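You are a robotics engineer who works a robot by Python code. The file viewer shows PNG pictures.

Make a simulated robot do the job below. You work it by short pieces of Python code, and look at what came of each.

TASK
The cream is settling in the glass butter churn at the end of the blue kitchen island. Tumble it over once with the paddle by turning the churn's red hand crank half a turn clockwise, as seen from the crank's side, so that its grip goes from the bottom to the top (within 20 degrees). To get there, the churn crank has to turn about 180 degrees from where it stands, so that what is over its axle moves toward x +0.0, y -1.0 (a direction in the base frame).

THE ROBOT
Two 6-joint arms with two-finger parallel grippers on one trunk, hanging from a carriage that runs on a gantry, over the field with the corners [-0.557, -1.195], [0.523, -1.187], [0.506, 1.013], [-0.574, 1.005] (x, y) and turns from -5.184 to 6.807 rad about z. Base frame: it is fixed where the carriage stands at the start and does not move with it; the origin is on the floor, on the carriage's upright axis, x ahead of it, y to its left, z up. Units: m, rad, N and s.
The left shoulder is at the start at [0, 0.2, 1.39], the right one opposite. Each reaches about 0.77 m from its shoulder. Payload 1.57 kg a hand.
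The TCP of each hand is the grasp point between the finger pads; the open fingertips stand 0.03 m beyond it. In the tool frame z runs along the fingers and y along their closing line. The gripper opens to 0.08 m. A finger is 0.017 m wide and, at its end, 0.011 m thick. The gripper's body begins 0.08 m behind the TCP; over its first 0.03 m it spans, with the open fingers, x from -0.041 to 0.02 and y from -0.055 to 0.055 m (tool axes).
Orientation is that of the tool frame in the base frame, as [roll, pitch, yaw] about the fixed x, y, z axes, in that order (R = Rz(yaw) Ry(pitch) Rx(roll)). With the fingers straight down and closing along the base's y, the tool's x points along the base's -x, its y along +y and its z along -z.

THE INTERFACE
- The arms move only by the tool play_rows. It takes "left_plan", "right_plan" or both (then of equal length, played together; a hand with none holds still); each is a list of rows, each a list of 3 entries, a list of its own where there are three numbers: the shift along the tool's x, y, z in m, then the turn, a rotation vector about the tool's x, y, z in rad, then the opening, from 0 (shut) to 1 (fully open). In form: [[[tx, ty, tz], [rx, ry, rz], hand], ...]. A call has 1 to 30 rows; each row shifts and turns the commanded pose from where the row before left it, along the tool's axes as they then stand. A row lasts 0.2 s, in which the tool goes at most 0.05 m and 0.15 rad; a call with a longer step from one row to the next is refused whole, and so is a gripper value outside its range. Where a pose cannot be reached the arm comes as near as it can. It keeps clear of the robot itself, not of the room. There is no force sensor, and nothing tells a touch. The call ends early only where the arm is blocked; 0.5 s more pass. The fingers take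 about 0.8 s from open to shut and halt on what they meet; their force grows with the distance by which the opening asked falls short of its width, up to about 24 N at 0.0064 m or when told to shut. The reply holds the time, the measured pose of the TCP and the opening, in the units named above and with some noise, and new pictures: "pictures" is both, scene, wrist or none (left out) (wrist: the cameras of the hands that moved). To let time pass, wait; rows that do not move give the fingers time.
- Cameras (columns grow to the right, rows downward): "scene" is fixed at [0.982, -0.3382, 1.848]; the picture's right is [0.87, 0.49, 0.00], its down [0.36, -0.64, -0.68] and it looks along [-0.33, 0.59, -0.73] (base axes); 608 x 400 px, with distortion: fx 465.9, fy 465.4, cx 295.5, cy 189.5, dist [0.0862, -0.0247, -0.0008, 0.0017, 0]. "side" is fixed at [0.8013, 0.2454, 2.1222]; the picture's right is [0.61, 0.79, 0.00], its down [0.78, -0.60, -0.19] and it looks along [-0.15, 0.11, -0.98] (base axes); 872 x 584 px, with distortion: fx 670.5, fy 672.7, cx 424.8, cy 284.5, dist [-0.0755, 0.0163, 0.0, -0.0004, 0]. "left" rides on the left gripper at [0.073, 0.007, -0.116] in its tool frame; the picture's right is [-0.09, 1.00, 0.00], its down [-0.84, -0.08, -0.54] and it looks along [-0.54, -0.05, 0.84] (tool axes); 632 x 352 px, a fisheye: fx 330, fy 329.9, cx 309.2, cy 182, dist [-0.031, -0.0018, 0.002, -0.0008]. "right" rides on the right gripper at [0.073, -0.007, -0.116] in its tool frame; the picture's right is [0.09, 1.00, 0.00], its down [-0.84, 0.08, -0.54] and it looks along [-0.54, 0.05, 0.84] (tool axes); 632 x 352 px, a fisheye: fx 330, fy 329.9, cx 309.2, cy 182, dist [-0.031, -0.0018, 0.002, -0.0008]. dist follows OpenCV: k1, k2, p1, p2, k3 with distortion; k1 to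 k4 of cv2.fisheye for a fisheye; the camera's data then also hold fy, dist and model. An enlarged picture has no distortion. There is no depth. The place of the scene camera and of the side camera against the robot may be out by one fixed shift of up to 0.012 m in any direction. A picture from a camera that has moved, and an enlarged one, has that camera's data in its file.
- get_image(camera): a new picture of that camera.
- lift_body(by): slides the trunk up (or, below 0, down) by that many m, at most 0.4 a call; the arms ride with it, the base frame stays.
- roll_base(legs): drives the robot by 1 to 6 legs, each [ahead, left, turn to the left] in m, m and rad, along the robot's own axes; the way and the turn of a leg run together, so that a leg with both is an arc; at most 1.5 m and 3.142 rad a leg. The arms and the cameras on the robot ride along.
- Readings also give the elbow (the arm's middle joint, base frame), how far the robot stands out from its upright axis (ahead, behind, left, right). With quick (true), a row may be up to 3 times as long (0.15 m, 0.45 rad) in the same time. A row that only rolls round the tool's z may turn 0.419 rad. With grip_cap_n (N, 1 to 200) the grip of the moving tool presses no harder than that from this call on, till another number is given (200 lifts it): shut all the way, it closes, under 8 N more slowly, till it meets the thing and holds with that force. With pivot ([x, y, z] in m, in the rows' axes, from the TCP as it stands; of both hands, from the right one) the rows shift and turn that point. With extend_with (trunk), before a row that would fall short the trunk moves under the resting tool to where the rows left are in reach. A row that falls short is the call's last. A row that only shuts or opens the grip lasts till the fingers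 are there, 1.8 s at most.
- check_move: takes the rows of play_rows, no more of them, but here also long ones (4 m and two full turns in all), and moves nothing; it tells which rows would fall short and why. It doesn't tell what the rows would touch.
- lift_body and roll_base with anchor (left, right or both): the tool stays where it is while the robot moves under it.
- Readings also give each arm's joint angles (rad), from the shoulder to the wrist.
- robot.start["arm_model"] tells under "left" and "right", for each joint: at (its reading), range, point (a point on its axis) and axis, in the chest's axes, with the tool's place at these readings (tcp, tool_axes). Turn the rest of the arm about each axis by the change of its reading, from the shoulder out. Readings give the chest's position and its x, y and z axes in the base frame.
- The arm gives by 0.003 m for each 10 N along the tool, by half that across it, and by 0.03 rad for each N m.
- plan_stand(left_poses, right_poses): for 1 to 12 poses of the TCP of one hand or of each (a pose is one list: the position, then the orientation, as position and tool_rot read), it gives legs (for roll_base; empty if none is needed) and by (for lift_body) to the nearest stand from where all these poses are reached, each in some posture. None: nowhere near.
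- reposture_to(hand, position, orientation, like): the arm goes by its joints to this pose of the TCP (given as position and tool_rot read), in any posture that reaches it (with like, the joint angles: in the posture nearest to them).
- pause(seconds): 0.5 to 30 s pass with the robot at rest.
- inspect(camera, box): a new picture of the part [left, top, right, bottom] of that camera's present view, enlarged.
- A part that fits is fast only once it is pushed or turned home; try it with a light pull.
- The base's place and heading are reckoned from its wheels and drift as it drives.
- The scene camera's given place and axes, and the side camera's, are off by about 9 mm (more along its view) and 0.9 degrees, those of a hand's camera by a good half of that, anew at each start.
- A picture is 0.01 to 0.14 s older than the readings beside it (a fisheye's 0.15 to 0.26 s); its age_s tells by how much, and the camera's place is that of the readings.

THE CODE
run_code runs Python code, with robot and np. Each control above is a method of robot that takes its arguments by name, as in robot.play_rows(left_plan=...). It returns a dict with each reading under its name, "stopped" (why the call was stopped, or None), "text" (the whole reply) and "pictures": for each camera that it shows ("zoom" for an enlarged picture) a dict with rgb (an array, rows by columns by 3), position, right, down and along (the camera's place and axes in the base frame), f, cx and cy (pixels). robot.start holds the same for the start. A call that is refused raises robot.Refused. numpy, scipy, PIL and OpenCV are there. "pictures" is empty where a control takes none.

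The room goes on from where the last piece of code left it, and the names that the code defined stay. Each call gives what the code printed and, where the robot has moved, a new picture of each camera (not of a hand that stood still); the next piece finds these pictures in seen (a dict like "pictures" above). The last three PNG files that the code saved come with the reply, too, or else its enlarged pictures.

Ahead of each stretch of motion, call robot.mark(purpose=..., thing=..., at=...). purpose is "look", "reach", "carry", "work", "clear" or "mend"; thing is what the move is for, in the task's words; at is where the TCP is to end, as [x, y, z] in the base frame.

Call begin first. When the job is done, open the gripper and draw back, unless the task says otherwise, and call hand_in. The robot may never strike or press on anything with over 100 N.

Request:
begin()

```text
The code runs in /workdir/runs/start0.
time_s: 0.0
left_position: [0.5195, 0.1989, 1.0391]
left_tool_rot: [3.141, 1.005, 3.141]
left_grip_width: 0.08
left_joint angles: [0.0, 0.223, 0.0, 1.738, 0.0, -0.96, 0.0]
left_elbow: [0.0995, 0.2033, 1.1028]
right_position: [0.5193, -0.1998, 1.0414]
right_tool_rot: [3.141, 1.007, 3.141]
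right_grip_width: 0.08
right_joint angles: [0.0, 0.223, 0.0, 1.742, 0.0, -0.96, 0.0]
right_elbow: [0.1018, -0.1989, 1.1019]
trunk travel left (down, up): [-0.549, 0.087]
robot x, y, heading: [0.0011, 0.0013, 0.003]
stands out: [0.55, 0.094, 0.263, 0.263]
chest position: [0.0002, 0.0006, 1.39]
chest axes: [[1.0, 0.0, 0.0], [0.0, 1.0, 0.0], [0.0, 0.0, 1.0]]
at 0 s; pictures: scene, right, left, side
```

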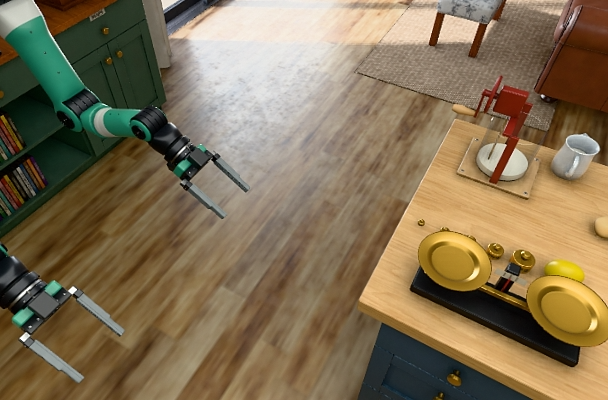

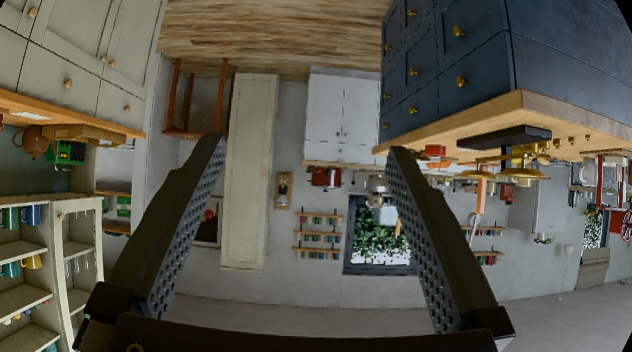

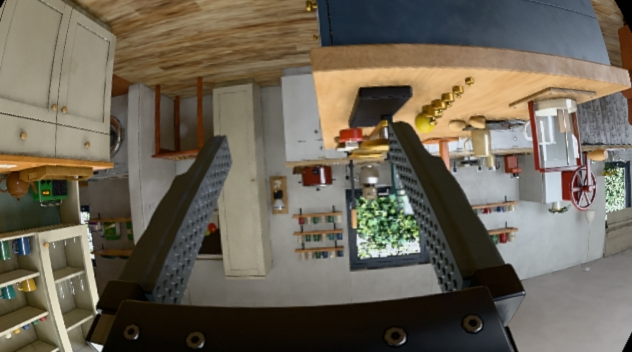

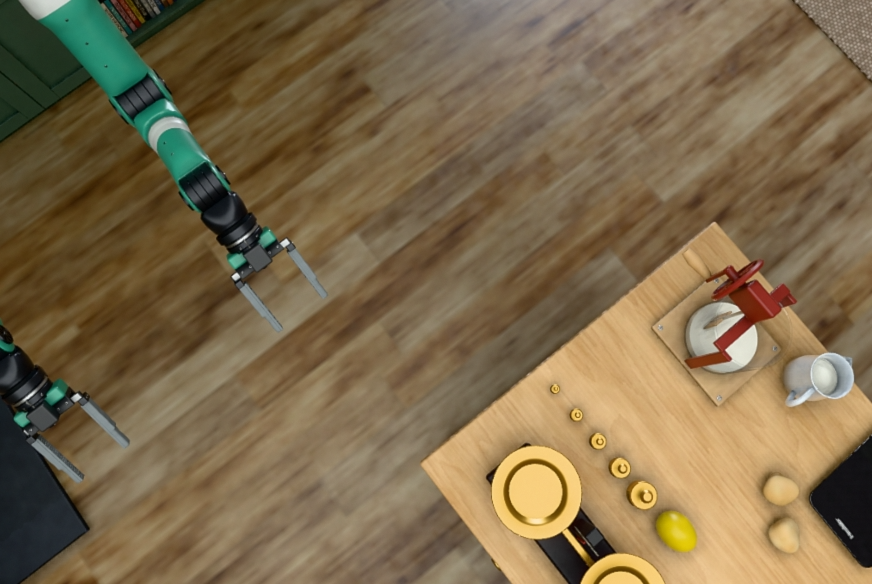

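```python
import json
from PIL import Image
print(robot.start.keys())
print(robot.start['text'] if 'text' in robot.start else '')
print(json.dumps(robot.start['arm_model'],default=lambda o:np.asarray(o).tolist()))
for k,v in robot.start['pictures'].items():
    print(k,{a:b for a,b in v.items() if a!='rgb'})
Z={}
Z['scene']=robot.inspect(camera='scene',box=[440,65,560,205])['pictures']
Z['side']=robot.inspect(camera='side',box=[650,220,830,410])['pictures']
Z['left']=robot.inspect(camera='left',box=[500,80,632,230])['pictures']
for k,v in Z.items():
    print(k,{a:b for a,b in v['zoom'].items() if a!='rgb'}, v['zoom']['rgb'].shape)
```

```text
dict_keys(['stopped', 'text', 'time_s', 'left_position', 'left_tool_rot', 'left_grip_width', 'left_joint angles', 'left_elbow', 'right_position', 'right_tool_rot', 'right_grip_width', 'right_joint angles', 'right_elbow', 'trunk travel left (down, up)', 'robot x, y, heading', 'stands out', 'chest position', 'chest axes', 'pictures', 'arm_model'])
time_s: 0.0
left_position: [0.5195, 0.1989, 1.0391]
left_tool_rot: [3.141, 1.005, 3.141]
left_grip_width: 0.08
left_joint angles: [0.0, 0.223, 0.0, 1.738, 0.0, -0.96, 0.0]
left_elbow: [0.0995, 0.2033, 1.1028]
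right_position: [0.5193, -0.1998, 1.0414]
right_tool_rot: [3.141, 1.007, 3.141]
right_grip_width: 0.08
right_joint angles: [0.0, 0.223, 0.0, 1.742, 0.0, -0.96, 0.0]
right_elbow: [0.1018, -0.1989, 1.1019]
trunk travel left (down, up): [-0.549, 0.087]
robot x, y, heading: [0.0011, 0.0013, 0.003]
stands out: [0.55, 0.094, 0.263, 0.263]
chest position: [0.0002, 0.0006, 1.39]
chest axes: [[1.0, 0.0, 0.0], [0.0, 1.0, 0.0], [0.0, 0.0, 1.0]]
{"left": {"at": [0.0, 0.22427, 0.0, 1.73922, -0.00052, -0.95993, 0.0007], "range": [[-1.8675, 1.8675], [-1.15192, 2.16421], [0.0, 0.0], [0.03491, 2.56563], [-2.86234, 2.86234], [-0.95993, 2.00713], [-3.00197, 3.00197]], "point": [[0.0, 0.1996, 0.0952], [0.0, 0.1996, 0.0], [0.0202, 0.1996, -0.0886], [0.0999, 0.1996, -0.2879], [0.1822, 0.1996, -0.29], [0.3299, 0.1996, -0.2288], [0.389, 0.1996, -0.2664]], "axis": [[0.0, 0.0, 1.0], [0.0, -1.0, 0.0], [0.0, 0.0, 0.0], [0.0, -1.0, 0.0], [-0.9239, 0.0, -0.3826], [0.0002, -1.0, -0.0005], [-0.8433, -0.0004, 0.5374]], "slides": [false, false, false, false, false, false, false], "tcp": [0.5197, 0.1997, -0.3497], "tool_axes": [[-0.5374, -0.0004, -0.8433], [-0.0006, 1.0, -0.0002], [0.8433, 0.0004, -0.5374]]}, "right": {"at": [0.00017, 0.22375, 0.0, 1.74097, 0.00035, -0.95993, -0.00035], "range": [[-1.8675, 1.8675], [-1.15192, 2.16421], [0.0, 0.0], [0.03491, 2.56563], [-2.86234, 2.86234], [-0.95993, 2.00713], [-3.00197, 3.00197]], "point": [[0.0, -0.1996, 0.0952], [0.0, -0.1996, 0.0], [0.0202, -0.1996, -0.0886], [0.0998, -0.1996, -0.2879], [0.1821, -0.1996, -0.2899], [0.3297, -0.1996, -0.2285], [0.3888, -0.1996, -0.2661]], "axis": [[0.0, 0.0, -1.0], [-0.0002, -1.0, 0.0], [0.0, 0.0, 0.0], [-0.0002, -1.0, 0.0], [0.9234, -0.0002, 0.3839], [-0.0001, -1.0, -0.0004], [0.8441, 0.0002, -0.5362]], "slides": [false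, false, false, false, false, false, false], "tcp": [0.5196, -0.1996, -0.3492], "tool_axes": [[-0.5362, 0.0, -0.8441], [-0.0001, 1.0, 0.0], [0.8441, 0.0002, -0.5362]]}}
scene {'position': array([ 0.982 , -0.3382,  1.848 ]), 'right': array([0.8706, 0.492 , 0.    ]), 'down': array([ 0.3612, -0.639 , -0.6791]), 'along': array([-0.3342,  0.5912, -0.734 ]), 'f': 465.9, 'cx': 295.5, 'cy': 189.5, 'fy': 465.4, 'dist': array([ 0.0862, -0.0247, -0.0008,  0.0017,  0.    ]), 'model': 'radial', 'age_s': 0.107}
right {'position': array([ 0.3824, -0.207 ,  1.0408]), 'right': array([-0.0496,  0.9957, -0.0776]), 'down': array([-0.0083,  0.0772,  0.997 ]), 'along': array([0.9987, 0.0502, 0.0044]), 'f': 330.0, 'cx': 309.2, 'cy': 182.0, 'fy': 329.9, 'dist': array([-0.031 , -0.0018,  0.002 , -0.0008]), 'model': 'fisheye', 'age_s': 0.21}
left {'position': array([0.381 , 0.205 , 1.0415]), 'right': array([0.0499, 0.9957, 0.0781]), 'down': array([-0.0089, -0.0777,  0.9969]), 'along': array([ 0.9987, -0.0504,  0.005 ]), 'f': 330.0, 'cx': 309.2, 'cy': 182.0, 'fy': 329.9, 'dist': array([-0.031 , -0.0018,  0.002 , -0.0008]), 'model': 'fisheye', 'age_s': 0.217}
side {'position': array([0.8013, 0.2454, 2.1222]), 'right': array([0.6087, 0.7934, 0.    ]), 'down': array([ 0.7792, -0.5978, -0.1882]), 'along': array([-0.1493,  0.1146, -0.9821]), 'f': 670.5, 'cx': 424.8, 'cy': 284.5, 'fy': 672.7, 'dist': array([-0.0755,  0.0163,  0.    , -0.0004,  0.    ]), 'model': 'radial', 'age_s': 0.12}
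scene {'position': array([ 0.982 , -0.3382,  1.848 ]), 'right': array([0.8706, 0.492 , 0.    ]), 'down': array([ 0.3612, -0.639 , -0.6791]), 'along': array([-0.3342,  0.5912, -0.734 ]), 'f': 1337.6, 'cx': -270.0, 'cy': 352.5, 'age_s': 0.107} (397, 608, 3)
side {'position': array([0.8013, 0.2454, 2.1222]), 'right': array([0.6087, 0.7934, 0.    ]), 'down': array([ 0.7792, -0.5978, -0.1882]), 'along': array([-0.1493,  0.1146, -0.9821]), 'f': 2005.8, 'cx': -528.7, 'cy': 197.8, 'age_s': 0.12} (583, 872, 3)
left {'position': array([0.381 , 0.205 , 1.0415]), 'right': array([0.0499, 0.9957, 0.0781]), 'down': array([-0.0089, -0.0777,  0.9969]), 'along': array([ 0.9987, -0.0504,  0.005 ]), 'f': 599.7, 'cx': -398.0, 'cy': 406.4, 'age_s': 0.217} (632, 632, 3)
at 0 s; pictures: 002_zoom.png, 003_zoom.png, 004_zoom.png
```

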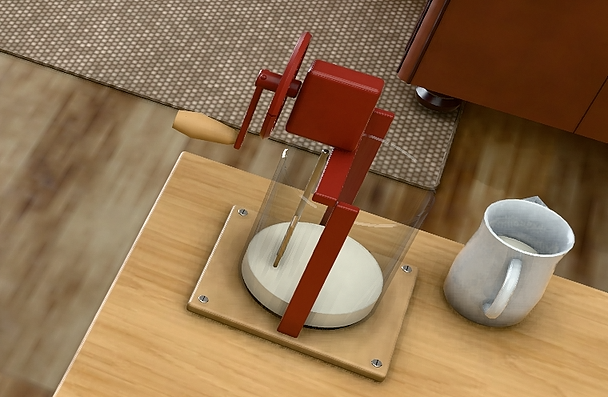

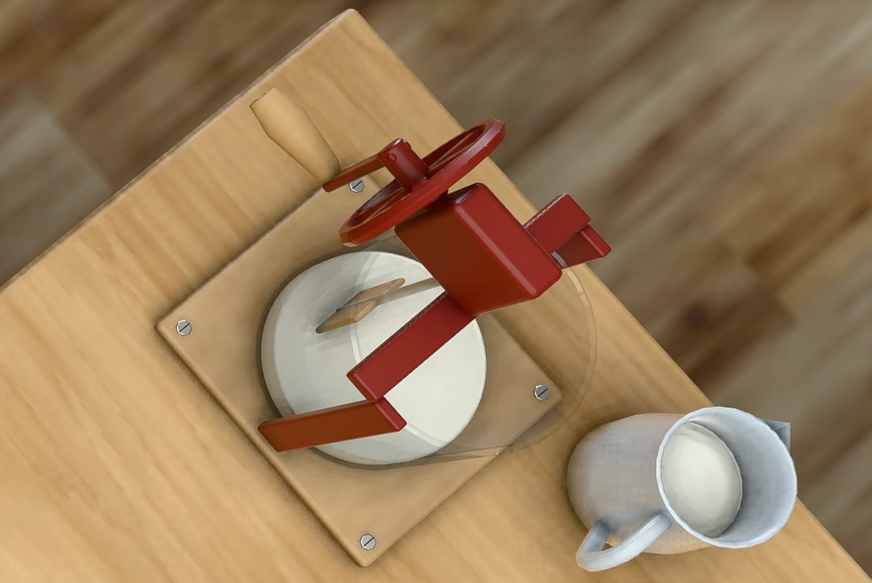

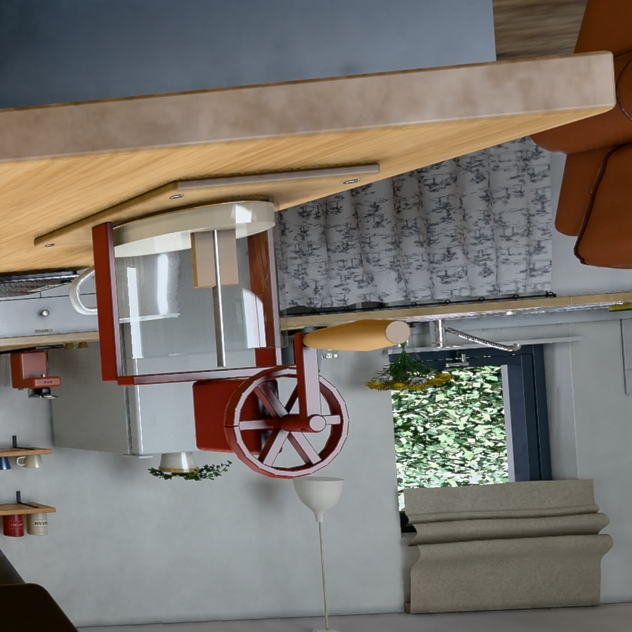

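```python
Z['scene2']=robot.inspect(camera='scene',box=[445,70,535,130])['pictures']
Z['side2']=robot.inspect(camera='side',box=[672,235,800,320])['pictures']
Z['left2']=robot.inspect(camera='left',box=[555,145,615,220])['pictures']
for k in ['scene2','side2','left2']:
    v=Z[k]
    print(k,{a:b for a,b in v['zoom'].items() if a!='rgb'}, v['zoom']['rgb'].shape)
```

```text
scene2 {'position': array([ 0.982 , -0.3382,  1.848 ]), 'right': array([0.8706, 0.492 , 0.    ]), 'down': array([ 0.3612, -0.639 , -0.6791]), 'along': array([-0.3342,  0.5912, -0.734 ]), 'f': 3095.8, 'cx': -962.3, 'cy': 782.9, 'age_s': 0.107} (397, 608, 3)
side2 {'position': array([0.8013, 0.2454, 2.1222]), 'right': array([0.6087, 0.7934, 0.    ]), 'down': array([ 0.7792, -0.5978, -0.1882]), 'along': array([-0.1493,  0.1146, -0.9821]), 'f': 4345.4, 'cx': -1619.6, 'cy': 338.1, 'age_s': 0.12} (583, 872, 3)
left2 {'position': array([0.381 , 0.205 , 1.0415]), 'right': array([0.0499, 0.9957, 0.0781]), 'down': array([-0.0089, -0.0777,  0.9969]), 'along': array([ 0.9987, -0.0504,  0.005 ]), 'f': 1329.5, 'cx': -1260.0, 'cy': 312.5, 'age_s': 0.217} (632, 632, 3)
at 0 s; pictures: 005_zoom.png, 006_zoom.png, 007_zoom.png
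```

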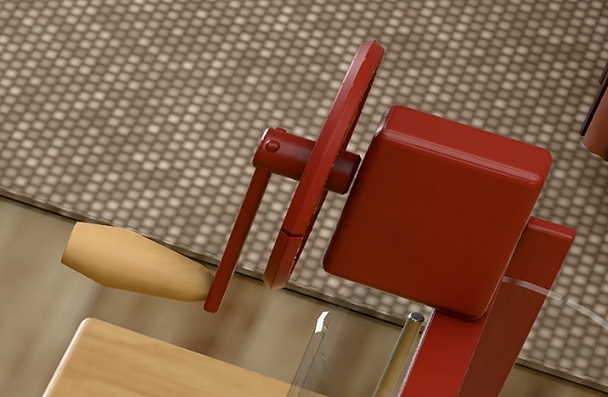

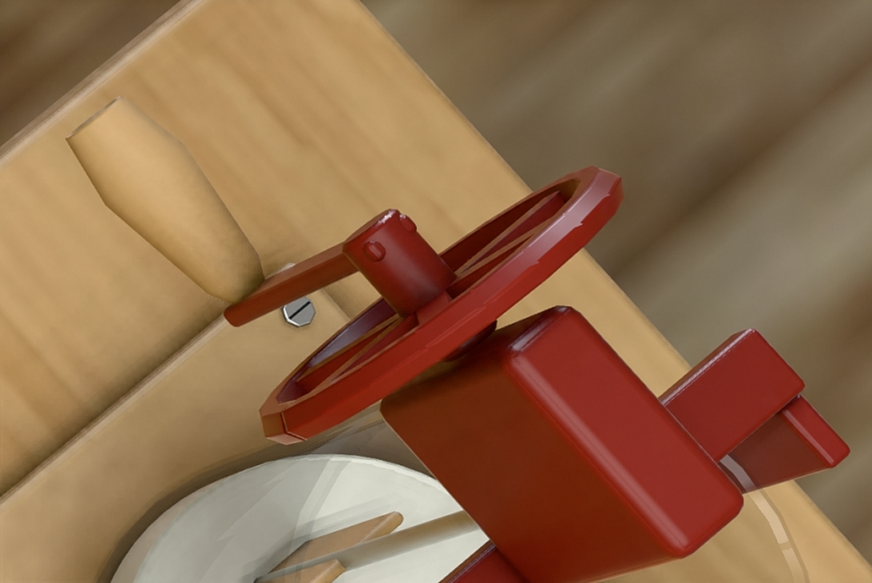

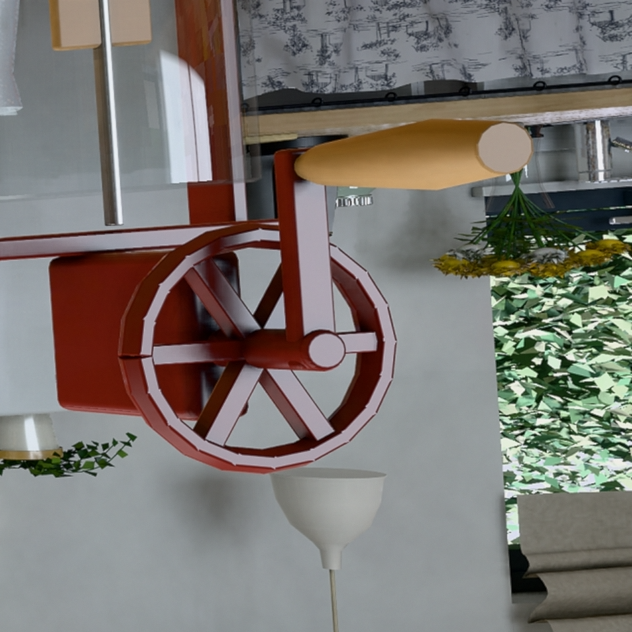

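```python
np.set_printoptions(precision=4,suppress=True)
def ray(c,u,v):
    d=c['along']+c['right']*(u-c['cx'])/c['f']+c['down']*(v-c['cy'])/c['f']
    return np.array(c['position']),d/np.linalg.norm(d)
def tri(rs):
    A=np.zeros((3,3));b=np.zeros(3)
    for p,d in rs:
        M=np.eye(3)-np.outer(d,d);A+=M;b+=M@p
    x=np.linalg.solve(A,b)
    return x,[np.linalg.norm((np.eye(3)-np.outer(d,d))@(x-p)) for p,d in rs]
def proj(c,x):
    d=np.array(x)-c['position']
    return np.array([c['cx']+c['f']*(d@c['right'])/(d@c['along']),c['cy']+c['f']*(d@c['down'])/(d@c['along'])])
z=lambda k:Z[k]['zoom']
obs={
'grip_end':[('scene2',69,242),('side2',92,118),('left2',504,148)],
'grip_root':[('scene2',209,285),('side2',247,290),('left2',308,165)],
'hub_end':[('scene2',260,146),('side2',368,229),('left2',326,351)],
'screw_near_far':[('scene',243,212),('side',356,186),('left',351,181)],
'screw_near_near':[('scene',203,299),('side',183,327),('left',176,197)],
'screw_back_near':[('scene',377,363),('side',367,541),('left',50,245)],
'screw_back_far':[('scene',407,268),('side',541,392)],
'corner':[('scene',183,152),('side',354,10),('left',614,106)],
'shaft_top':[('scene2',416,317),('left2',113,223)],
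}
P={}
for k,o in obs.items():
    rs=[ray(z(n),u,v) for n,u,v in o]
    x,e=tri(rs);P[k]=x
    print(k,x,np.round(e,4))
    if len(rs)==3:
        for i,j in[(0,1),(0,2),(1,2)]:
            x,e=tri([rs[i],rs[j]]);print('    ',i,j,x,np.round(e,4))
print(P['grip_root']-P['grip_end'],P['hub_end']-P['grip_root'],P['screw_back_near']-P['screw_near_near'],P['screw_near_far']-P['screw_near_near'])
```

```text
grip_end [0.8503 0.765  1.0444] [0.0177 0.0139 0.0096]
     0 1 [0.8526 0.7296 1.0909] [0.0028 0.0028]
     0 2 [0.849  0.7792 1.0431] [0.0112 0.0112]
     1 2 [0.8535 0.7624 1.0334] [0.0067 0.0067]
grip_root [0.9083 0.7661 1.0441] [0.0173 0.0135 0.0095]
     0 1 [0.908  0.7315 1.0895] [0.0025 0.0025]
     0 2 [0.9073 0.7794 1.0428] [0.0112 0.0112]
     1 2 [0.9119 0.7638 1.0332] [0.0065 0.0065]
hub_end [0.9084 0.7668 1.1133] [0.0164 0.0133 0.0091]
     0 1 [0.9081 0.7324 1.1547] [0.0017 0.0017]
     0 2 [0.9081 0.7808 1.1127] [0.0101 0.0101]
     1 2 [0.9109 0.7641 1.1029] [0.0066 0.0066]
screw_near_far [0.9344 0.8362 0.9094] [0.0167 0.0142 0.0092]
     0 1 [0.9339 0.7992 0.9594] [0.0033 0.0033]
     0 2 [0.9327 0.8496 0.9068] [0.0105 0.0105]
     1 2 [0.9392 0.8351 0.8984] [0.0074 0.0074]
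screw_near_near [0.9349 0.6925 0.9085] [0.0151 0.0136 0.0084]
     0 1 [0.9345 0.6646 0.9533] [0.0043 0.0043]
     0 2 [0.9315 0.7016 0.9066] [0.0096 0.0096]
     1 2 [0.9409 0.6916 0.8981] [0.0072 0.0072]
screw_back_near [1.1004 0.6955 0.9062] [0.0119 0.0129 0.0073]
     0 1 [1.0948 0.67   0.9451] [0.0033 0.0033]
     0 2 [1.0981 0.7042 0.9042] [0.0068 0.0068]
     1 2 [1.1063 0.6947 0.8979] [0.0077 0.0077]
screw_back_far [1.0928 0.8069 0.9503] [0.0022 0.0022]
corner [0.8497 0.919  0.8956] [0.0183 0.0148 0.0098]
     0 1 [0.8529 0.8756 0.9504] [0.0039 0.0039]
     0 2 [0.8476 0.9354 0.8923] [0.0115 0.0115]
     1 2 [0.8542 0.9181 0.8837] [0.0074 0.0074]
shaft_top [0.9853 0.7793 1.059 ] [0.0094 0.0094]
[ 0.058   0.0011 -0.0003] [0.0001 0.0007 0.0691] [ 0.1655  0.003  -0.0022] [-0.0005  0.1437  0.0009]
at 0 s; pictures: none, as the robot has not moved
```

```python
Z['sideL']=robot.inspect(camera='side',box=[210,225,360,345])['pictures']
Z['sideR']=robot.inspect(camera='side',box=[0,380,150,495])['pictures']
Z['sceneL']=robot.inspect(camera='scene',box=[160,135,280,230])['pictures']
```

```text
at 0 s; pictures: 008_zoom.png, 009_zoom.png, 010_zoom.png
```

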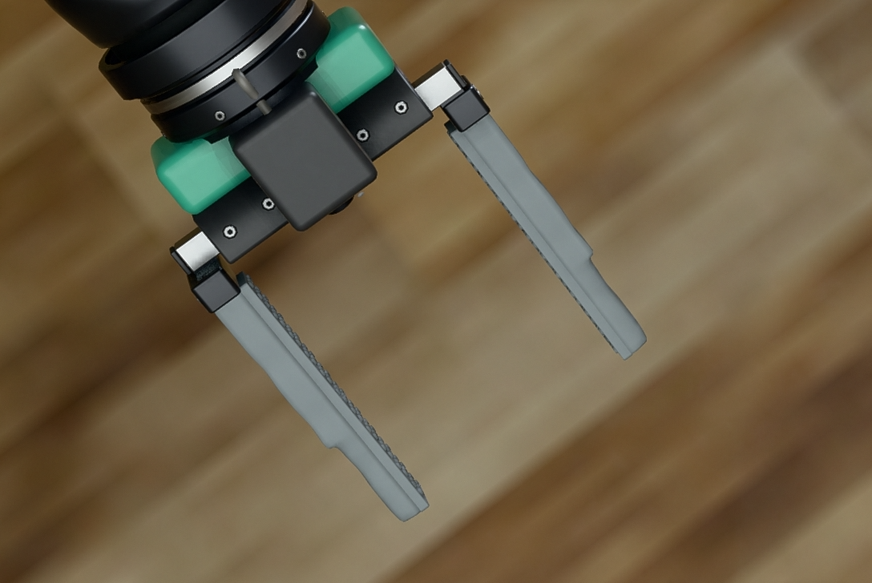

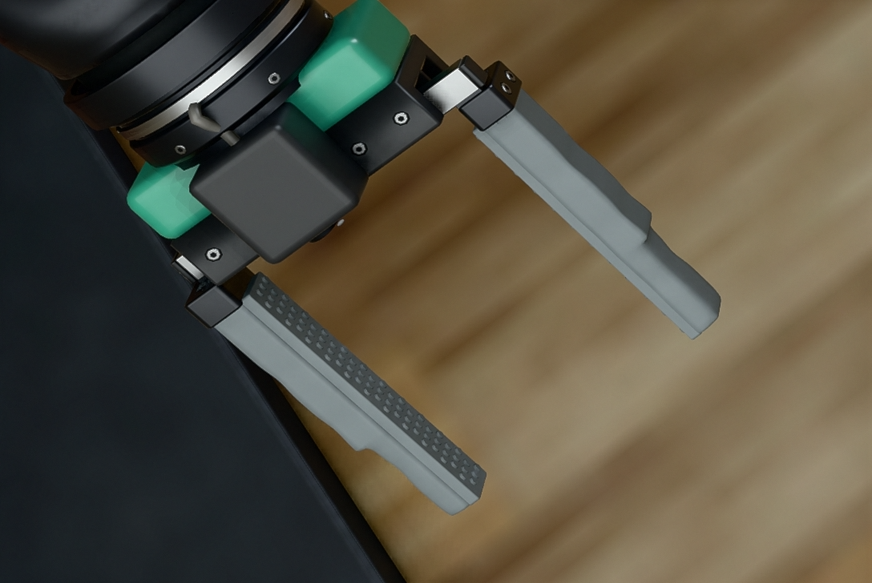

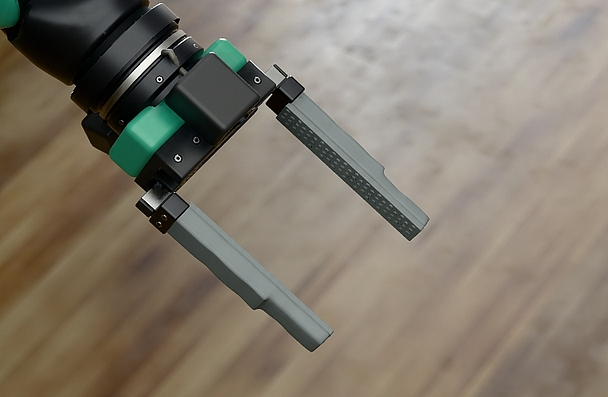

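```python
Z['sceneR']=robot.inspect(camera='scene',box=[5,280,145,390])['pictures']
Z['right']=robot.inspect(camera='right',box=[560,140,632,250])['pictures']
Z['right2']=robot.inspect(camera='right',box=[470,70,610,200])['pictures']
```

```text
at 0 s; pictures: 011_zoom.png, 012_zoom.png, 013_zoom.png
```

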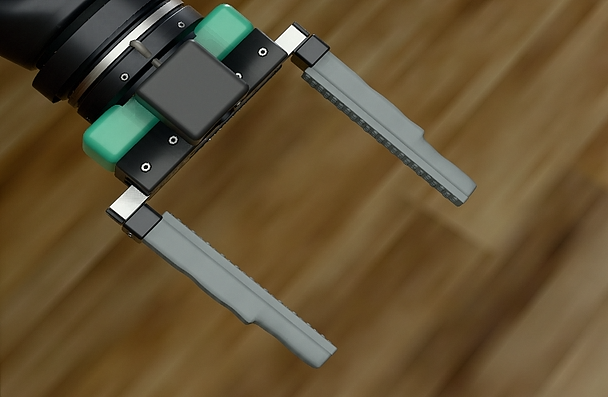

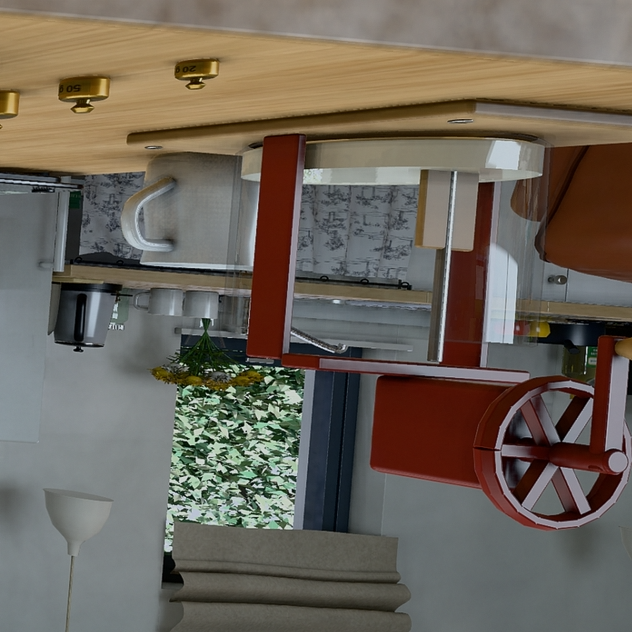

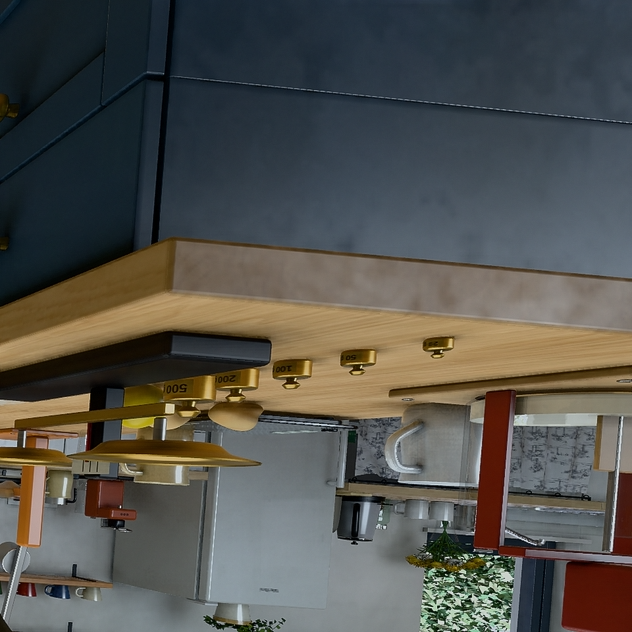

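```python
from scipy.spatial.transform import Rotation as Rot
from scipy.optimize import least_squares
import cv2
S=robot.start
def pose(r,h): return np.array(r[h+'_position']),Rot.from_euler('xyz',r[h+'_tool_rot']).as_matrix()
pL,RL=pose(S,'left');pR,RR=pose(S,'right')
def rawray(c,u,v):
    K=np.array([[c['f'],0,c['cx']],[0,c['fy'],c['cy']],[0,0,1]])
    pt=np.array([[[u,v]]],float)
    n=(cv2.fisheye.undistortPoints(pt,K,np.array(c['dist'])) if c['model']=='fisheye' else cv2.undistortPoints(pt,K,np.array(c['dist'])))[0,0]
    d=c['along']+c['right']*n[0]+c['down']*n[1]
    return np.array(c['position']),d/np.linalg.norm(d)
def camname(n):
    for k in ['scene','side','left','right']:
        if n.startswith(k): return k
def getray(n,u,v):
    if n.endswith('_raw'): return rawray(S['pictures'][camname(n)],u,v)
    return ray(z(n),u,v)
known=[(pL+RL@[-0.007,0.04,0.03],[('sideL',626,359),('sceneL',420,231)]),
(pL+RL@[-0.007,-0.04,0.03],[('sideL',420,512),('sceneL',330,335)]),
(pR+RR@[-0.007,0.04,0.03],[('sideR',696,339),('sceneR',467,198)]),
(pR+RR@[-0.007,-0.04,0.03],[('sideR',478,500),('sceneR',334,351)])]
obs['hub_end'].append(('right',618,461))
obs['screw_near_near'].append(('right',460,121))
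obs['screw_back_near'].append(('right',153,147))
obs['shaft_top'].append(('right',435,361))
obs['corner_near']=[('scene_raw',359,303),('side_raw',421,463),('left_raw',313,71),('right2',173,290)]
obs['w20']=[('scene_raw',421,221),('side_raw',556,388),('left_raw',469,83),('right',196,84)]
names=list(obs);cams=['scene','side','left','right']
X0=np.array([tri([getray(*o) for o in obs[k]])[0] for k in names])
def res(x):
    C={c:(x[i*6:i*6+3],Rot.from_rotvec(x[i*6+3:i*6+6])) for i,c in enumerate(cams)}
    X=x[24:].reshape(-1,3);r=[]
    for i,c in enumerate(cams):
        s=(0.009,0.010) if i<2 else (0.003,0.005)
        r+=list(x[i*6:i*6+3]/s[0])+list(x[i*6+3:i*6+6]/s[1])
    def e(P_,o,s):
        p,d=getray(*o);t,R=C[camname(o[0])];p=p+t;d=R.apply(d)
        return list(np.cross(P_-p,d)/s)
    for P_,oo in known:
        for o in oo:r+=e(P_,o,0.002)
    for k,P_ in zip(names,X):
        for o in obs[k]:r+=e(P_,o,0.003 if o[0].endswith('raw') else 0.0012)
    return np.array(r)
sol=least_squares(res,np.r_[np.zeros(24),X0.ravel()])
print(sol.cost);print(sol.x[:24].reshape(4,6))
cov=np.linalg.inv(sol.jac.T@sol.jac);sd=np.sqrt(np.diag(cov))[24:].reshape(-1,3)
P=dict(zip(names,sol.x[24:].reshape(-1,3)))
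for k,s in zip(names,sd):print(k,P[k],s)
print(P['grip_root']-P['grip_end'],P['hub_end']-P['grip_root'],P['screw_back_near']-P['screw_near_near'],P['screw_near_far']-P['screw_near_near'],P['corner']-P['corner_near'])
```

```text
20.964594130403913
[[ 0.0034  0.0073 -0.02   -0.0046 -0.021   0.0039]
 [-0.0023  0.005   0.004   0.0087  0.0004 -0.0067]
 [ 0.0014  0.0012 -0.0007 -0.0049  0.0022 -0.002 ]
 [ 0.0003 -0.0024 -0.0015  0.0037  0.0015  0.0001]]
grip_end [0.8599 0.7772 1.0304] [0.0025 0.0039 0.0033]
grip_root [0.9184 0.778  1.0305] [0.0027 0.0039 0.0034]
hub_end [0.9175 0.778  1.1004] [0.0026 0.0039 0.0033]
screw_near_far [0.947  0.8515 0.8925] [0.003  0.0047 0.0041]
screw_near_near [0.9474 0.7048 0.8924] [0.0027 0.0037 0.0036]
screw_back_near [1.1143 0.7065 0.8919] [0.0032 0.004  0.0039]
screw_back_far [1.1131 0.8533 0.8925] [0.0037 0.0054 0.0053]
corner [0.8615 0.9374 0.8767] [0.003  0.0054 0.0043]
shaft_top [0.9961 0.7781 1.0476] [0.003  0.0042 0.0035]
corner_near [0.8644 0.2003 0.8752] [0.0023 0.0022 0.0029]
w20 [0.911  0.4756 0.8925] [0.0026 0.003  0.0032]
[0.0585 0.0008 0.0001] [-0.0009  0.      0.0699] [ 0.1669  0.0017 -0.0006] [-0.0004  0.1467  0.0001] [-0.0028  0.737   0.0015]
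at 0 s; pictures: none, as the robot has not moved
```

```python
AM=S['arm_model']
def fk(h,q):
    m=AM[h];R=np.eye(3);t=np.zeros(3);pts=[]
    for i in range(7):
        a=np.array(m['axis'][i]);p=np.array(m['point'][i])
        pts.append(R@p+t)
        if np.linalg.norm(a)<0.5: continue
        Ri=Rot.from_rotvec(a/np.linalg.norm(a)*(q[i]-m['at'][i])).as_matrix()
        t=t+R@(p-Ri@p);R=R@Ri
    T=np.array(m['tool_axes']).T
    return R@np.array(m['tcp'])+t,R@T,pts
idx=[0,1,3,4,5,6]
def ik(h,p,R,q0,chest,hd):
    Rz=Rot.from_euler('z',hd).as_matrix()
    pl=Rz.T@(p-chest);Rl=Rz.T@R
    def f(x):
        q=np.zeros(7);q[idx]=x
        a,B,_=fk(h,q)
        return np.r_[a-pl,0.2*Rot.from_matrix(B@Rl.T).as_rotvec()]
    s=least_squares(f,np.array(q0)[idx],method='lm')
    q=np.zeros(7);q[idx]=s.x
    return q,np.linalg.norm(s.fun)
R0=np.array([[0,0,-1],[0,1,0],[1,0,0]],float).T
print(R0,np.linalg.det(R0))
C=np.array([0.876,0.778,1.100]);rad=0.07
def crank_pose(th,roll0=0,k=1,pitch=0):
    Rx=Rot.from_rotvec([th,0,0]).as_matrix()
    return C+Rx@[0,0,-rad],Rot.from_rotvec([roll0+k*th,0,0]).as_matrix()@R0
def show(base,hd,dz,roll0=0,k=1):
    chest=np.array([base[0],base[1],1.39+dz]);q=np.array(S['left_joint angles'])
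    print('base',base,hd,dz)
    p,R=crank_pose(0,roll0)
    q,e=ik('left',p-[0.08,0,0],R,q,chest,hd);print(' pre',q,round(e,4))
    for th in np.linspace(0,np.pi,7):
        p,R=crank_pose(th,roll0,k)
        q,e=ik('left',p,R,q,chest,hd);print(' ',round(np.degrees(th)),q,round(e,4))
show((0.25,0.58),0,0)
show((0.25,0.58),0,-0.08)
show((0.27,0.68),0,-0.03)
show((0.27,0.48),0,-0.03)
show((0.25,0.60),-0.4,0)
```

```text
[[ 0.  0.  1.]
 [ 0.  1.  0.]
 [-1.  0.  0.]] 1.0
base (0.25, 0.58) 0 0
 pre [-0.005   0.2042  0.      1.2076  0.032   0.1591 -0.0317] 0.0
  0 [-0.004   0.6317  0.      0.474   0.0091  0.4652 -0.0082] 0.0
  30 [ 0.0831  0.588   0.      0.608  -0.2236  0.3836 -0.3158] 0.0
  60 [ 0.1463  0.5299  0.      0.836  -0.6263  0.2513 -0.436 ] 0.0
  90 [ 0.1692  0.4919  0.      1.0561 -1.4376  0.1707 -0.1352] 0.0
  120 [ 0.1463  0.4734  0.      1.2362 -2.3244  0.2013  0.2402] 0.0
  150 [ 0.0832  0.4675  0.      1.3545 -2.8177  0.2643  0.2102] 0.0
  180 [-0.004   0.4669  0.      1.3954 -3.1552  0.2915  0.013 ] 0.0
base (0.25, 0.58) 0 -0.08
 pre [-0.005   0.169   0.      1.5974 -0.026  -0.1956  0.0254] 0.0
  0 [-0.004   0.4612  0.      1.1512 -0.0972 -0.0416  0.0971] 0.0
  30 [ 0.0829  0.4637  0.      1.1864  0.8095 -0.1146 -1.3299] 0.0
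  60 [ 0.146   0.4741  0.      1.2765  0.6881 -0.231  -1.7222] 0.0
  90 [ 0.1689  0.4933  0.      1.3917  0.5041 -0.3553 -2.0482] 0.0
  120 [ 0.1462  0.5176  0.      1.5008  0.3279 -0.4692 -2.389 ] 0.0
  150 [ 0.0832  0.5387  0.      1.5777  0.1593 -0.5511 -2.7541] 0.0
  180 [-0.0038  0.5474  0.      1.6049 -0.007  -0.5814 -3.1358] 0.0
base (0.27, 0.68) 0 -0.03
 pre [-0.3254  0.1662  0.      1.3905 -1.6128 -0.3257  1.6151] 0.0
  0 [-0.2606  0.4802  0.      0.903  -2.1813 -0.3198  2.2059] 0.0
  30 [-0.173   0.4307  0.      1.0293 -2.1356 -0.2052  1.6215] 0.0
  60 [-0.107   0.395   0.      1.1977 -1.3705 -0.1091  0.3221] 0.0
  90 [-0.0826  0.3859  0.      1.3598 -0.4446 -0.1931 -1.1335] 0.0
  120 [-0.107   0.4019  0.      1.4821 -0.3356 -0.3303 -1.7758] 0.0
  150 [-0.1728  0.4329  0.      1.5411 -0.4188 -0.4367 -2.2347] 0.0
  180 [-0.2604  0.4663  0.      1.5252 -0.5781 -0.4905 -2.6194] 0.0
base (0.27, 0.48) 0 -0.03
 pre [ 0.3156  0.1626  0.      1.3952  1.6108 -0.3158 -1.6129] 0.0
  0 [ 0.2525  0.476   0.      0.9102  2.1892 -0.3116 -2.2128] 0.0
  30 [ 0.3365  0.5126  0.      0.887   2.0241 -0.3761 -2.5769] 0.0
  60 [ 0.3952  0.5244  0.      0.9776  1.7343 -0.4008 -2.7953] 0.0
  90 [ 0.416   0.5198  0.      1.1343  1.3847 -0.4237 -2.938 ] 0.0
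  120 [ 0.3953  0.508   0.      1.3025  1.0536 -0.4589 -3.0998] 0.0
  150 [ 0.3368  0.4899  0.      1.4434  0.7791 -0.4896 -3.3349] 0.0
  180 [ 0.2528  0.4637  0.      1.5295  0.5622 -0.4883 -3.6494] 0.0
base (0.25, 0.6) -0.4 0
 pre [ 0.3758 -0.0689  0.      1.5447  0.2497  0.0981 -0.2486] 0.0
  0 [ 0.3819  0.2132  0.      1.1949  0.1118  0.1638 -0.1103] 0.0
  30 [ 0.4901  0.2076  0.      1.2441 -0.6491  0.1493  0.1201] 0.0
  60 [ 0.5681  0.2002  0.      1.365  -1.5366  0.1682  0.4889] 0.0
  90 [ 0.5961  0.1972  0.      1.5172 -2.1946  0.2425  0.6379] 0.0
  120 [ 0.568   0.2004  0.      1.6607 -2.6066  0.3342  0.5367] 0.0
  150 [ 0.49    0.2068  0.      1.762  -2.9126  0.4075  0.3127] 0.0
  180 [ 0.3819  0.2112  0.      1.7969 -3.1841  0.4376  0.0385] 0.0
at 0 s; pictures: none, as the robot has not moved
```

```python
rng=np.array(AM['left']['range'])
def path_eval(base,hd,dz,verbose=False):
    chest=np.array([base[0],base[1],1.39+dz]);q=np.array(S['left_joint angles'])
    Rz=Rot.from_euler('z',hd).as_matrix()
    a,B,_=fk('left',q);ps=chest+Rz@a;Rs=Rz@B
    pg,Rg=crank_pose(0);pp=pg-[0.07,0,0]
    rv=Rot.from_matrix(Rg@Rs.T).as_rotvec()
    poses=[(ps+(pp-ps)*s,Rot.from_rotvec(rv*s).as_matrix()@Rs) for s in np.linspace(0.2,1,5)]
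    poses+=[crank_pose(t) for t in np.linspace(0,np.pi,7)]
    pe,Re=crank_pose(np.pi);poses+=[(pe-[0.09,0,0],Re)]
    Q=[]
    for p,R in poses:
        q,e=ik('left',p,R,q,chest,hd)
        if e>1e-3:return None
        Q.append(q)
    Q=np.array(Q)
    marg=np.minimum(Q[:,idx]-rng[idx,0],rng[idx,1]-Q[:,idx]).min(0)
    tipR=chest+Rz@[0.55,-0.15,-0.36]
    if verbose:print(Q)
    return dict(j6=np.abs(Q[:,5]).min().round(2),marg=marg.round(2),tipR=tipR.round(2),ps=ps.round(3))
for base,hd,dz in [((0.2,0.68),0,-0.15),((0.2,0.70),0,-0.17),((0.17,0.72),-0.3,-0.12),((0.15,0.75),-0.4,-0.15),((0.2,0.8),-0.5,0),((0.22,0.82),-0.6,0),((0.2,0.82),-0.5,-0.05),((0.18,0.78),-0.4,-0.1)]:
    print(base,hd,dz,path_eval(base,hd,dz))
path_eval((0.2,0.68),0,-0.15,True);path_eval((0.22,0.82),-0.6,0,True);path_eval((0.17,0.72),-0.3,-0.12,True)
```

```text
(0.2, 0.68) 0 -0.15 {'j6': np.float64(0.24), 'marg': array([1.59, 1.32, 0.72, 1.79, 0.05, 0.08]), 'tipR': array([0.75, 0.53, 0.88]), 'ps': array([0.719, 0.88 , 0.889])}
(0.2, 0.7) 0 -0.17 {'j6': np.float64(0.32), 'marg': array([ 1.54,  1.27,  0.73,  1.89, -0.01,  0.1 ]), 'tipR': array([0.75, 0.55, 0.86]), 'ps': array([0.719, 0.9  , 0.869])}
(0.17, 0.72) -0.3 -0.12 {'j6': np.float64(0.27), 'marg': array([1.71, 1.38, 0.66, 1.54, 0.07, 0.19]), 'tipR': array([0.65, 0.41, 0.91]), 'ps': array([0.725, 0.757, 0.919])}
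(0.15, 0.75) -0.4 -0.15 {'j6': np.float64(0.37), 'marg': array([ 1.67,  1.35,  0.68,  1.73, -0.01,  0.18]), 'tipR': array([0.6 , 0.4 , 0.88]), 'ps': array([0.706, 0.732, 0.889])}
(0.2, 0.8) -0.5 0 {'j6': np.float64(0.49), 'marg': array([ 1.71,  0.65, -1.3 ,  0.11, -0.41,  0.49]), 'tipR': array([0.61, 0.4 , 1.03]), 'ps': array([0.751, 0.726, 1.039])}
(0.22, 0.82) -0.6 0 {'j6': np.float64(0.42), 'marg': array([1.67, 1.28, 0.7 , 0.85, 0.12, 0.8 ]), 'tipR': array([0.59, 0.39, 1.03]), 'ps': array([0.761, 0.692, 1.039])}
(0.2, 0.82) -0.5 -0.05 {'j6': np.float64(0.43), 'marg': array([1.68, 1.34, 0.72, 1.03, 0.08, 0.61]), 'tipR': array([0.61, 0.42, 0.98]), 'ps': array([0.751, 0.746, 0.989])}
(0.18, 0.78) -0.4 -0.1 {'j6': np.float64(0.38), 'marg': array([1.72, 1.37, 0.69, 1.33, 0.05, 0.36]), 'tipR': array([0.63, 0.43, 0.93]), 'ps': array([0.736, 0.762, 0.939])}
[[-0.0607  0.2451  0.      1.7314 -0.0717 -0.8635  0.0734]
 [-0.1183  0.2784  0.      1.702  -0.1621 -0.7602  0.1578]
 [-0.1714  0.3231  0.      1.6492 -0.2777 -0.6513  0.262 ]
 [-0.219   0.3798  0.      1.5717 -0.434  -0.5391  0.4038]
 [-0.2605  0.4498  0.      1.4668 -0.6667 -0.4297  0.6209]
 [-0.2215  0.72    0.      0.974  -1.0715 -0.2529  1.0578]
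 [-0.1465  0.6905  0.      1.0703 -0.6636 -0.2393  0.126 ]
 [-0.0906  0.689   0.      1.1817 -0.2985 -0.3127 -0.7625]
 [-0.0699  0.7164  0.      1.2791 -0.1684 -0.43   -1.4175]
 [-0.0905  0.7628  0.      1.3418 -0.1766 -0.5405 -1.9426]
 [-0.1465  0.8119  0.      1.3571 -0.2563 -0.6136 -2.407 ]
 [-0.2214  0.8485  0.      1.3222 -0.3794 -0.6346 -2.8309]
 [-0.2741  0.6047  0.      1.8476 -0.3495 -0.9118 -2.9221]]
[[-0.0228  0.1649  0.      1.7162 -0.1975 -0.7822  0.1791]
 [-0.0471  0.1313  0.      1.6521 -0.4946 -0.6293  0.4709]
 [-0.0693  0.1259  0.      1.5465 -0.9242 -0.5465  0.9098]
 [-0.0859  0.1515  0.      1.3976 -1.3979 -0.5762  1.4094]
 [-0.0943  0.2122  0.      1.197  -1.7619 -0.7098  1.8205]
 [ 0.024   0.4675  0.      0.7886 -2.0156 -0.6477  2.1095]
 [ 0.1053  0.3587  0.      1.0159 -1.9179 -0.5292  1.444 ]
 [ 0.1698  0.2834  0.      1.2445 -1.6642 -0.4322  0.6264]
 [ 0.1944  0.2559  0.      1.4333 -1.3026 -0.4215 -0.2926]
 [ 0.1699  0.2747  0.      1.5532 -1.0649 -0.4969 -1.086 ]
 [ 0.1055  0.3266  0.      1.5838 -1.0177 -0.5917 -1.6868]
 [ 0.0242  0.3925  0.      1.5191 -1.0954 -0.6591 -2.1481]
 [-0.1356  0.163   0.      1.8636 -1.1183 -0.8422 -2.2016]]
[[-0.0137  0.2299  0.      1.7277 -0.0956 -0.8465  0.0833]
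 [-0.0276  0.2469  0.      1.6967 -0.2192 -0.7305  0.1947]
 [-0.0406  0.2749  0.      1.6444 -0.3863 -0.6175  0.3508]
 [-0.0518  0.3155  0.      1.5697 -0.6222 -0.517   0.5779]
 [-0.0604  0.3699  0.      1.4703 -0.9561 -0.4463  0.9067]
 [-0.0045  0.6296  0.      1.0201 -1.3254 -0.3142  1.3132]
 [ 0.0726  0.5875  0.      1.137  -0.9864 -0.2737  0.4452]
 [ 0.131   0.5746  0.      1.2685 -0.5656 -0.3193 -0.5048]
 [ 0.1526  0.5949  0.      1.3816 -0.3599 -0.4301 -1.2413]
 [ 0.131   0.6395  0.      1.4524 -0.3303 -0.5453 -1.8093]
 [ 0.0727  0.6918  0.      1.4667 -0.3953 -0.6251 -2.2918]
 [-0.0044  0.7354  0.      1.4214 -0.5167 -0.652  -2.7174]
 [-0.08    0.4967  0.      1.901  -0.4974 -0.8905 -2.8126]]
at 0 s; pictures: none, as the robot has not moved
```

```python
goal=np.array([0.22,0.815]);hd=-0.6
print(path_eval(goal,hd,0))
Rm=Rot.from_euler('z',-hd/2).as_matrix()[:2,:2]
leg=Rm@goal/(np.sin(hd/2)/(hd/2));print(leg)
robot.mark(purpose='reach',thing="the churn crank's grip",at=[0.876,0.778,1.03])
r=robot.roll_base(legs=[[float(leg[0]),float(leg[1]),hd]])
print(r['text'])
```

```text
{'j6': np.float64(0.41), 'marg': array([1.66, 1.27, 0.69, 0.85, 0.13, 0.79]), 'tipR': array([0.59, 0.38, 1.03]), 'ps': array([0.761, 0.687, 1.039])}
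[-0.0311  0.8564]
time_s: 4.6
left_position: [0.7662, 0.6927, 1.0405]
left_tool_rot: [-3.14, 1.003, 2.54]
left_grip_width: 0.08
left_joint angles: [0.0, 0.223, 0.0, 1.738, 0.0, -0.96, 0.0]
left_elbow: [0.4189, 0.929, 1.0996]
right_position: [0.5382, 0.3638, 1.0409]
right_tool_rot: [3.14, 1.006, 2.54]
right_grip_width: 0.08
right_joint angles: [0.0, 0.223, 0.0, 1.742, 0.0, -0.96, 0.0]
right_elbow: [0.1964, 0.6001, 1.1044]
trunk travel left (down, up): [-0.549, 0.087]
robot x, y, heading: [0.2256, 0.8238, -0.602]
stands out: [0.55, 0.094, 0.263, 0.263]
chest position: [0.2244, 0.8231, 1.3898]
chest axes: [[0.8235, -0.5674, 0.0], [0.5674, 0.8235, -0.0001], [0.0, 0.0001, 1.0]]
at 5 s; pictures: scene, right, left, side
```

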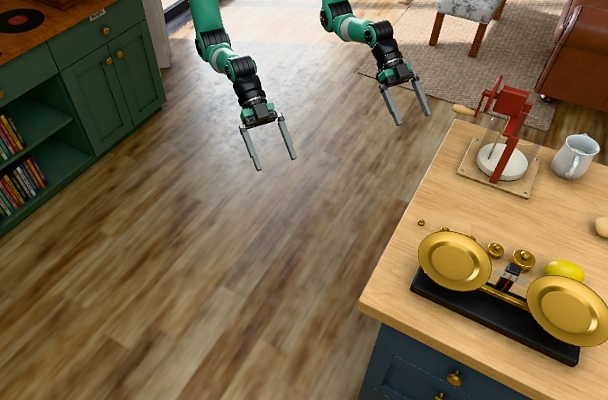

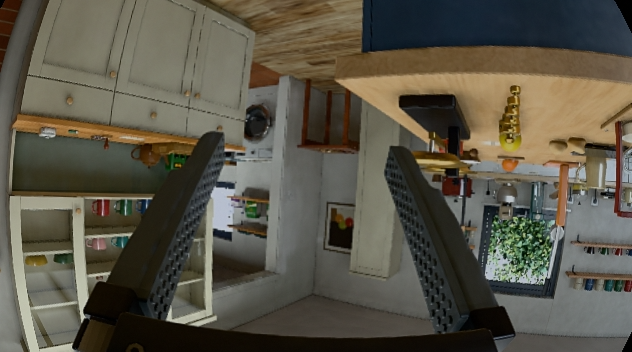

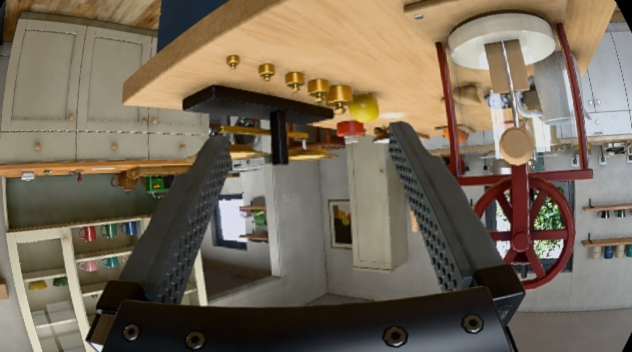

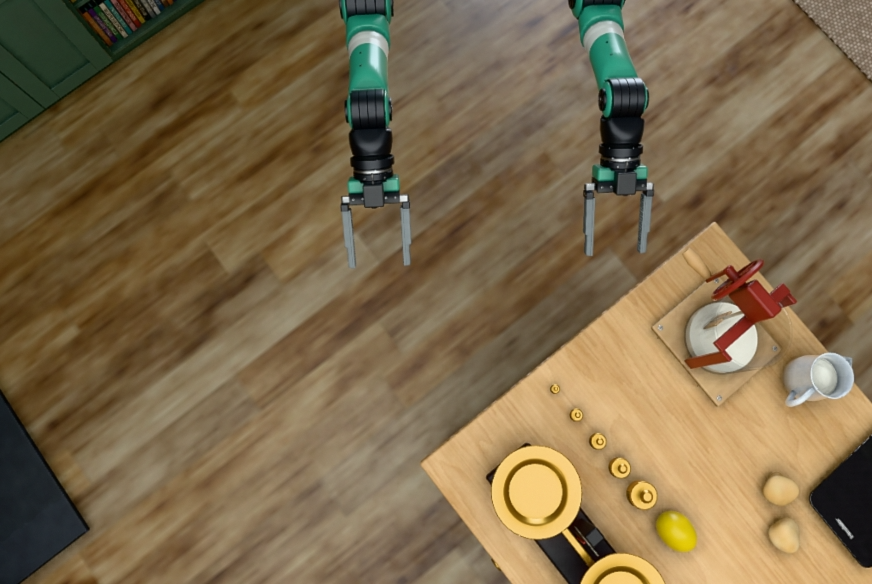

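```python
r1=r;seen1=seen
Z['leftB']=robot.inspect(camera='left',box=[455,115,590,295])['pictures']
Z['sideB']=robot.inspect(camera='side',box=[570,170,790,315])['pictures']
Z['sceneB']=robot.inspect(camera='scene',box=[370,55,520,150])['pictures']
for k in ['leftB','sideB','sceneB']:
    print(k,{a:b for a,b in z(k).items() if a!='rgb'})
    print([ (n,proj(z(k),P[n]).round(0)) for n in ['grip_end','grip_root','hub_end']])
```

```text
leftB {'position': array([0.6556, 0.7741, 1.0406]), 'right': array([0.6052, 0.7923, 0.0778]), 'down': array([-0.0515, -0.0586,  0.997 ]), 'along': array([ 0.7944, -0.6073,  0.0054]), 'f': 783.3, 'cx': -372.5, 'cy': 228.0, 'age_s': 0.213}
[('grip_end', array([239., 126.])), ('grip_root', array([240., 138.])), ('hub_end', array([259., 402.]))]
sideB {'position': array([0.8013, 0.2454, 2.1222]), 'right': array([0.6087, 0.7934, 0.    ]), 'down': array([ 0.7792, -0.5978, -0.1882]), 'along': array([-0.1493,  0.1146, -0.9821]), 'f': 2556.7, 'cx': -555.9, 'cy': 455.4, 'age_s': 0.116}
[('grip_end', array([484., 304.])), ('grip_root', array([576., 406.])), ('hub_end', array([648., 369.]))]
sceneB {'position': array([ 0.982 , -0.3382,  1.848 ]), 'right': array([0.8706, 0.492 , 0.    ]), 'down': array([ 0.3612, -0.639 , -0.6791]), 'along': array([-0.3342,  0.5912, -0.734 ]), 'f': 1937.4, 'cx': -306.6, 'cy': 555.9, 'age_s': 0.137}
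[('grip_end', array([353., 256.])), ('grip_root', array([440., 282.])), ('hub_end', array([470., 196.]))]
at 5 s; pictures: 016_zoom.png, 017_zoom.png, 018_zoom.png
```

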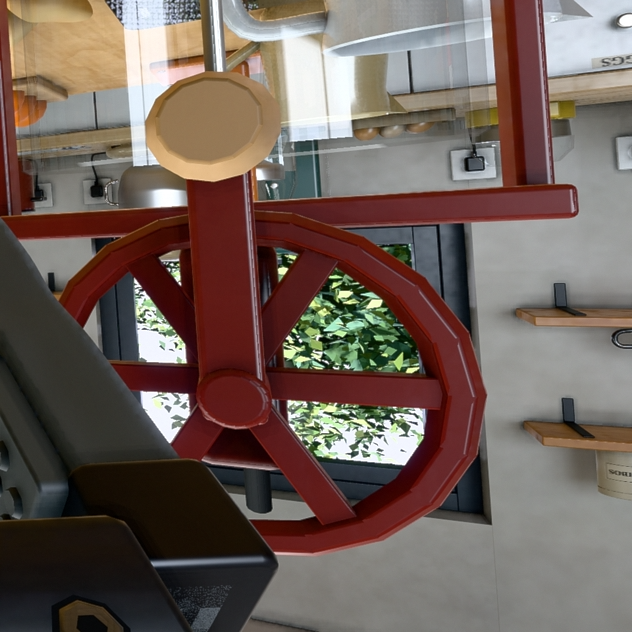

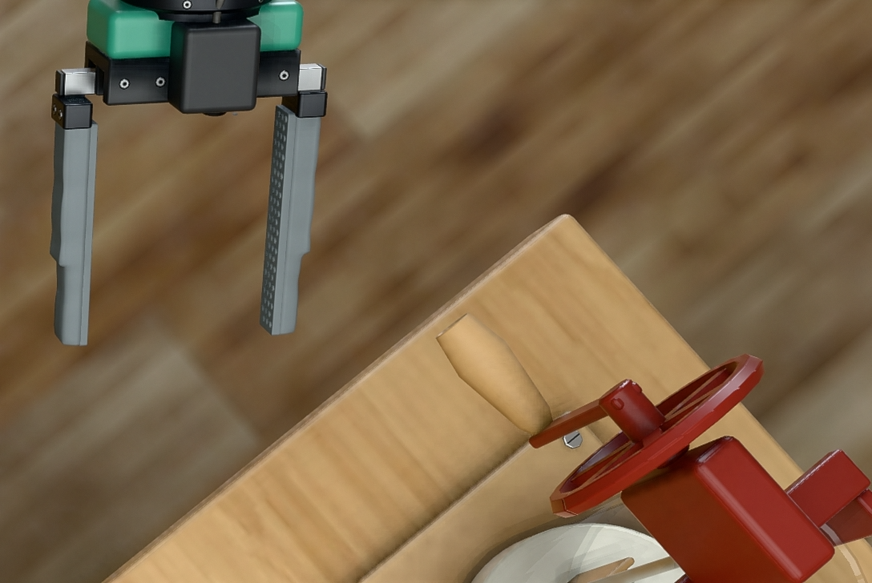

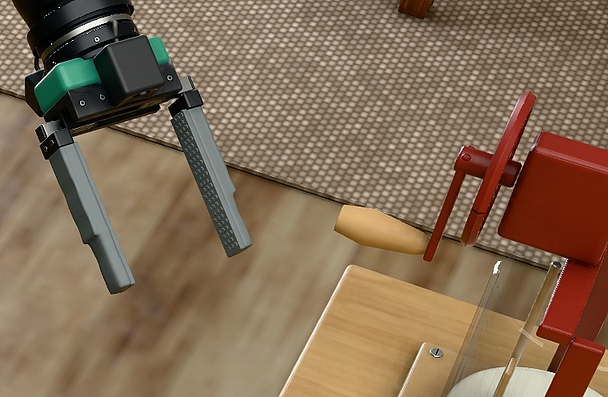

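```python
Cc={c:(sol.x[i*6:i*6+3],Rot.from_rotvec(sol.x[i*6+3:i*6+6])) for i,c in enumerate(cams)}
def cray(n,u,v):
    p,d=getray(n,u,v);t,R=Cc[camname(n)];return p+t,R.apply(d)
p1,R1=pose(r1,'left')
for y,oo in[(0.04,[('sideB',273,334),('sceneB',246,248)]),(-0.04,[('sideB',87,345),('sceneB',132,286)])]:
    x,e=tri([cray(*o) for o in oo]);print('tip',x,e,'reading',p1+R1@[-0.007,y,0.03],'diff',p1+R1@[-0.007,y,0.03]-x)
def atx(p,d,x):return p+d*(x-p[0])/d[0]
for k,uv in[('grip_end',(213,126)),('hub_end',(232,400))]:
    print(k,atx(*ray(z('leftB'),*uv),P[k][0]),P[k])
print('wheel rim',[atx(*ray(z('leftB'),*uv),0.94) for uv in [(486,397),(265,212),(290,553)]])
print('grip dia',[atx(*ray(z('leftB'),*uv),0.878) for uv in [(146,128),(281,124),(213,71),(213,181)]])
```

```text
tip [0.8159 0.7121 1.0318] [np.float64(0.001938460298753261), np.float64(0.0019384602987530433)] reading [0.8128 0.7092 1.0302] diff [-0.0031 -0.0029 -0.0016]
tip [0.7668 0.6448 1.0271] [np.float64(0.0005276829701753505), np.float64(0.0005276829701755175)] reading [0.7674 0.6433 1.0303] diff [ 0.0006 -0.0015  0.0032]
grip_end [0.8599 0.7729 1.0298] [0.8599 0.7772 1.0304]
hub_end [0.9175 0.7723 1.1002] [0.9175 0.778  1.1004]
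wheel rim [array([0.94  , 0.8229, 1.1007]), array([0.94  , 0.7827, 1.0513]), array([0.94  , 0.7826, 1.1479])]
grip dia [array([0.878 , 0.7602, 1.0276]), array([0.878 , 0.7846, 1.03  ]), array([0.878 , 0.7735, 1.0165]), array([0.878 , 0.772 , 1.0413])]
at 5 s; pictures: none, as the robot has not moved
```

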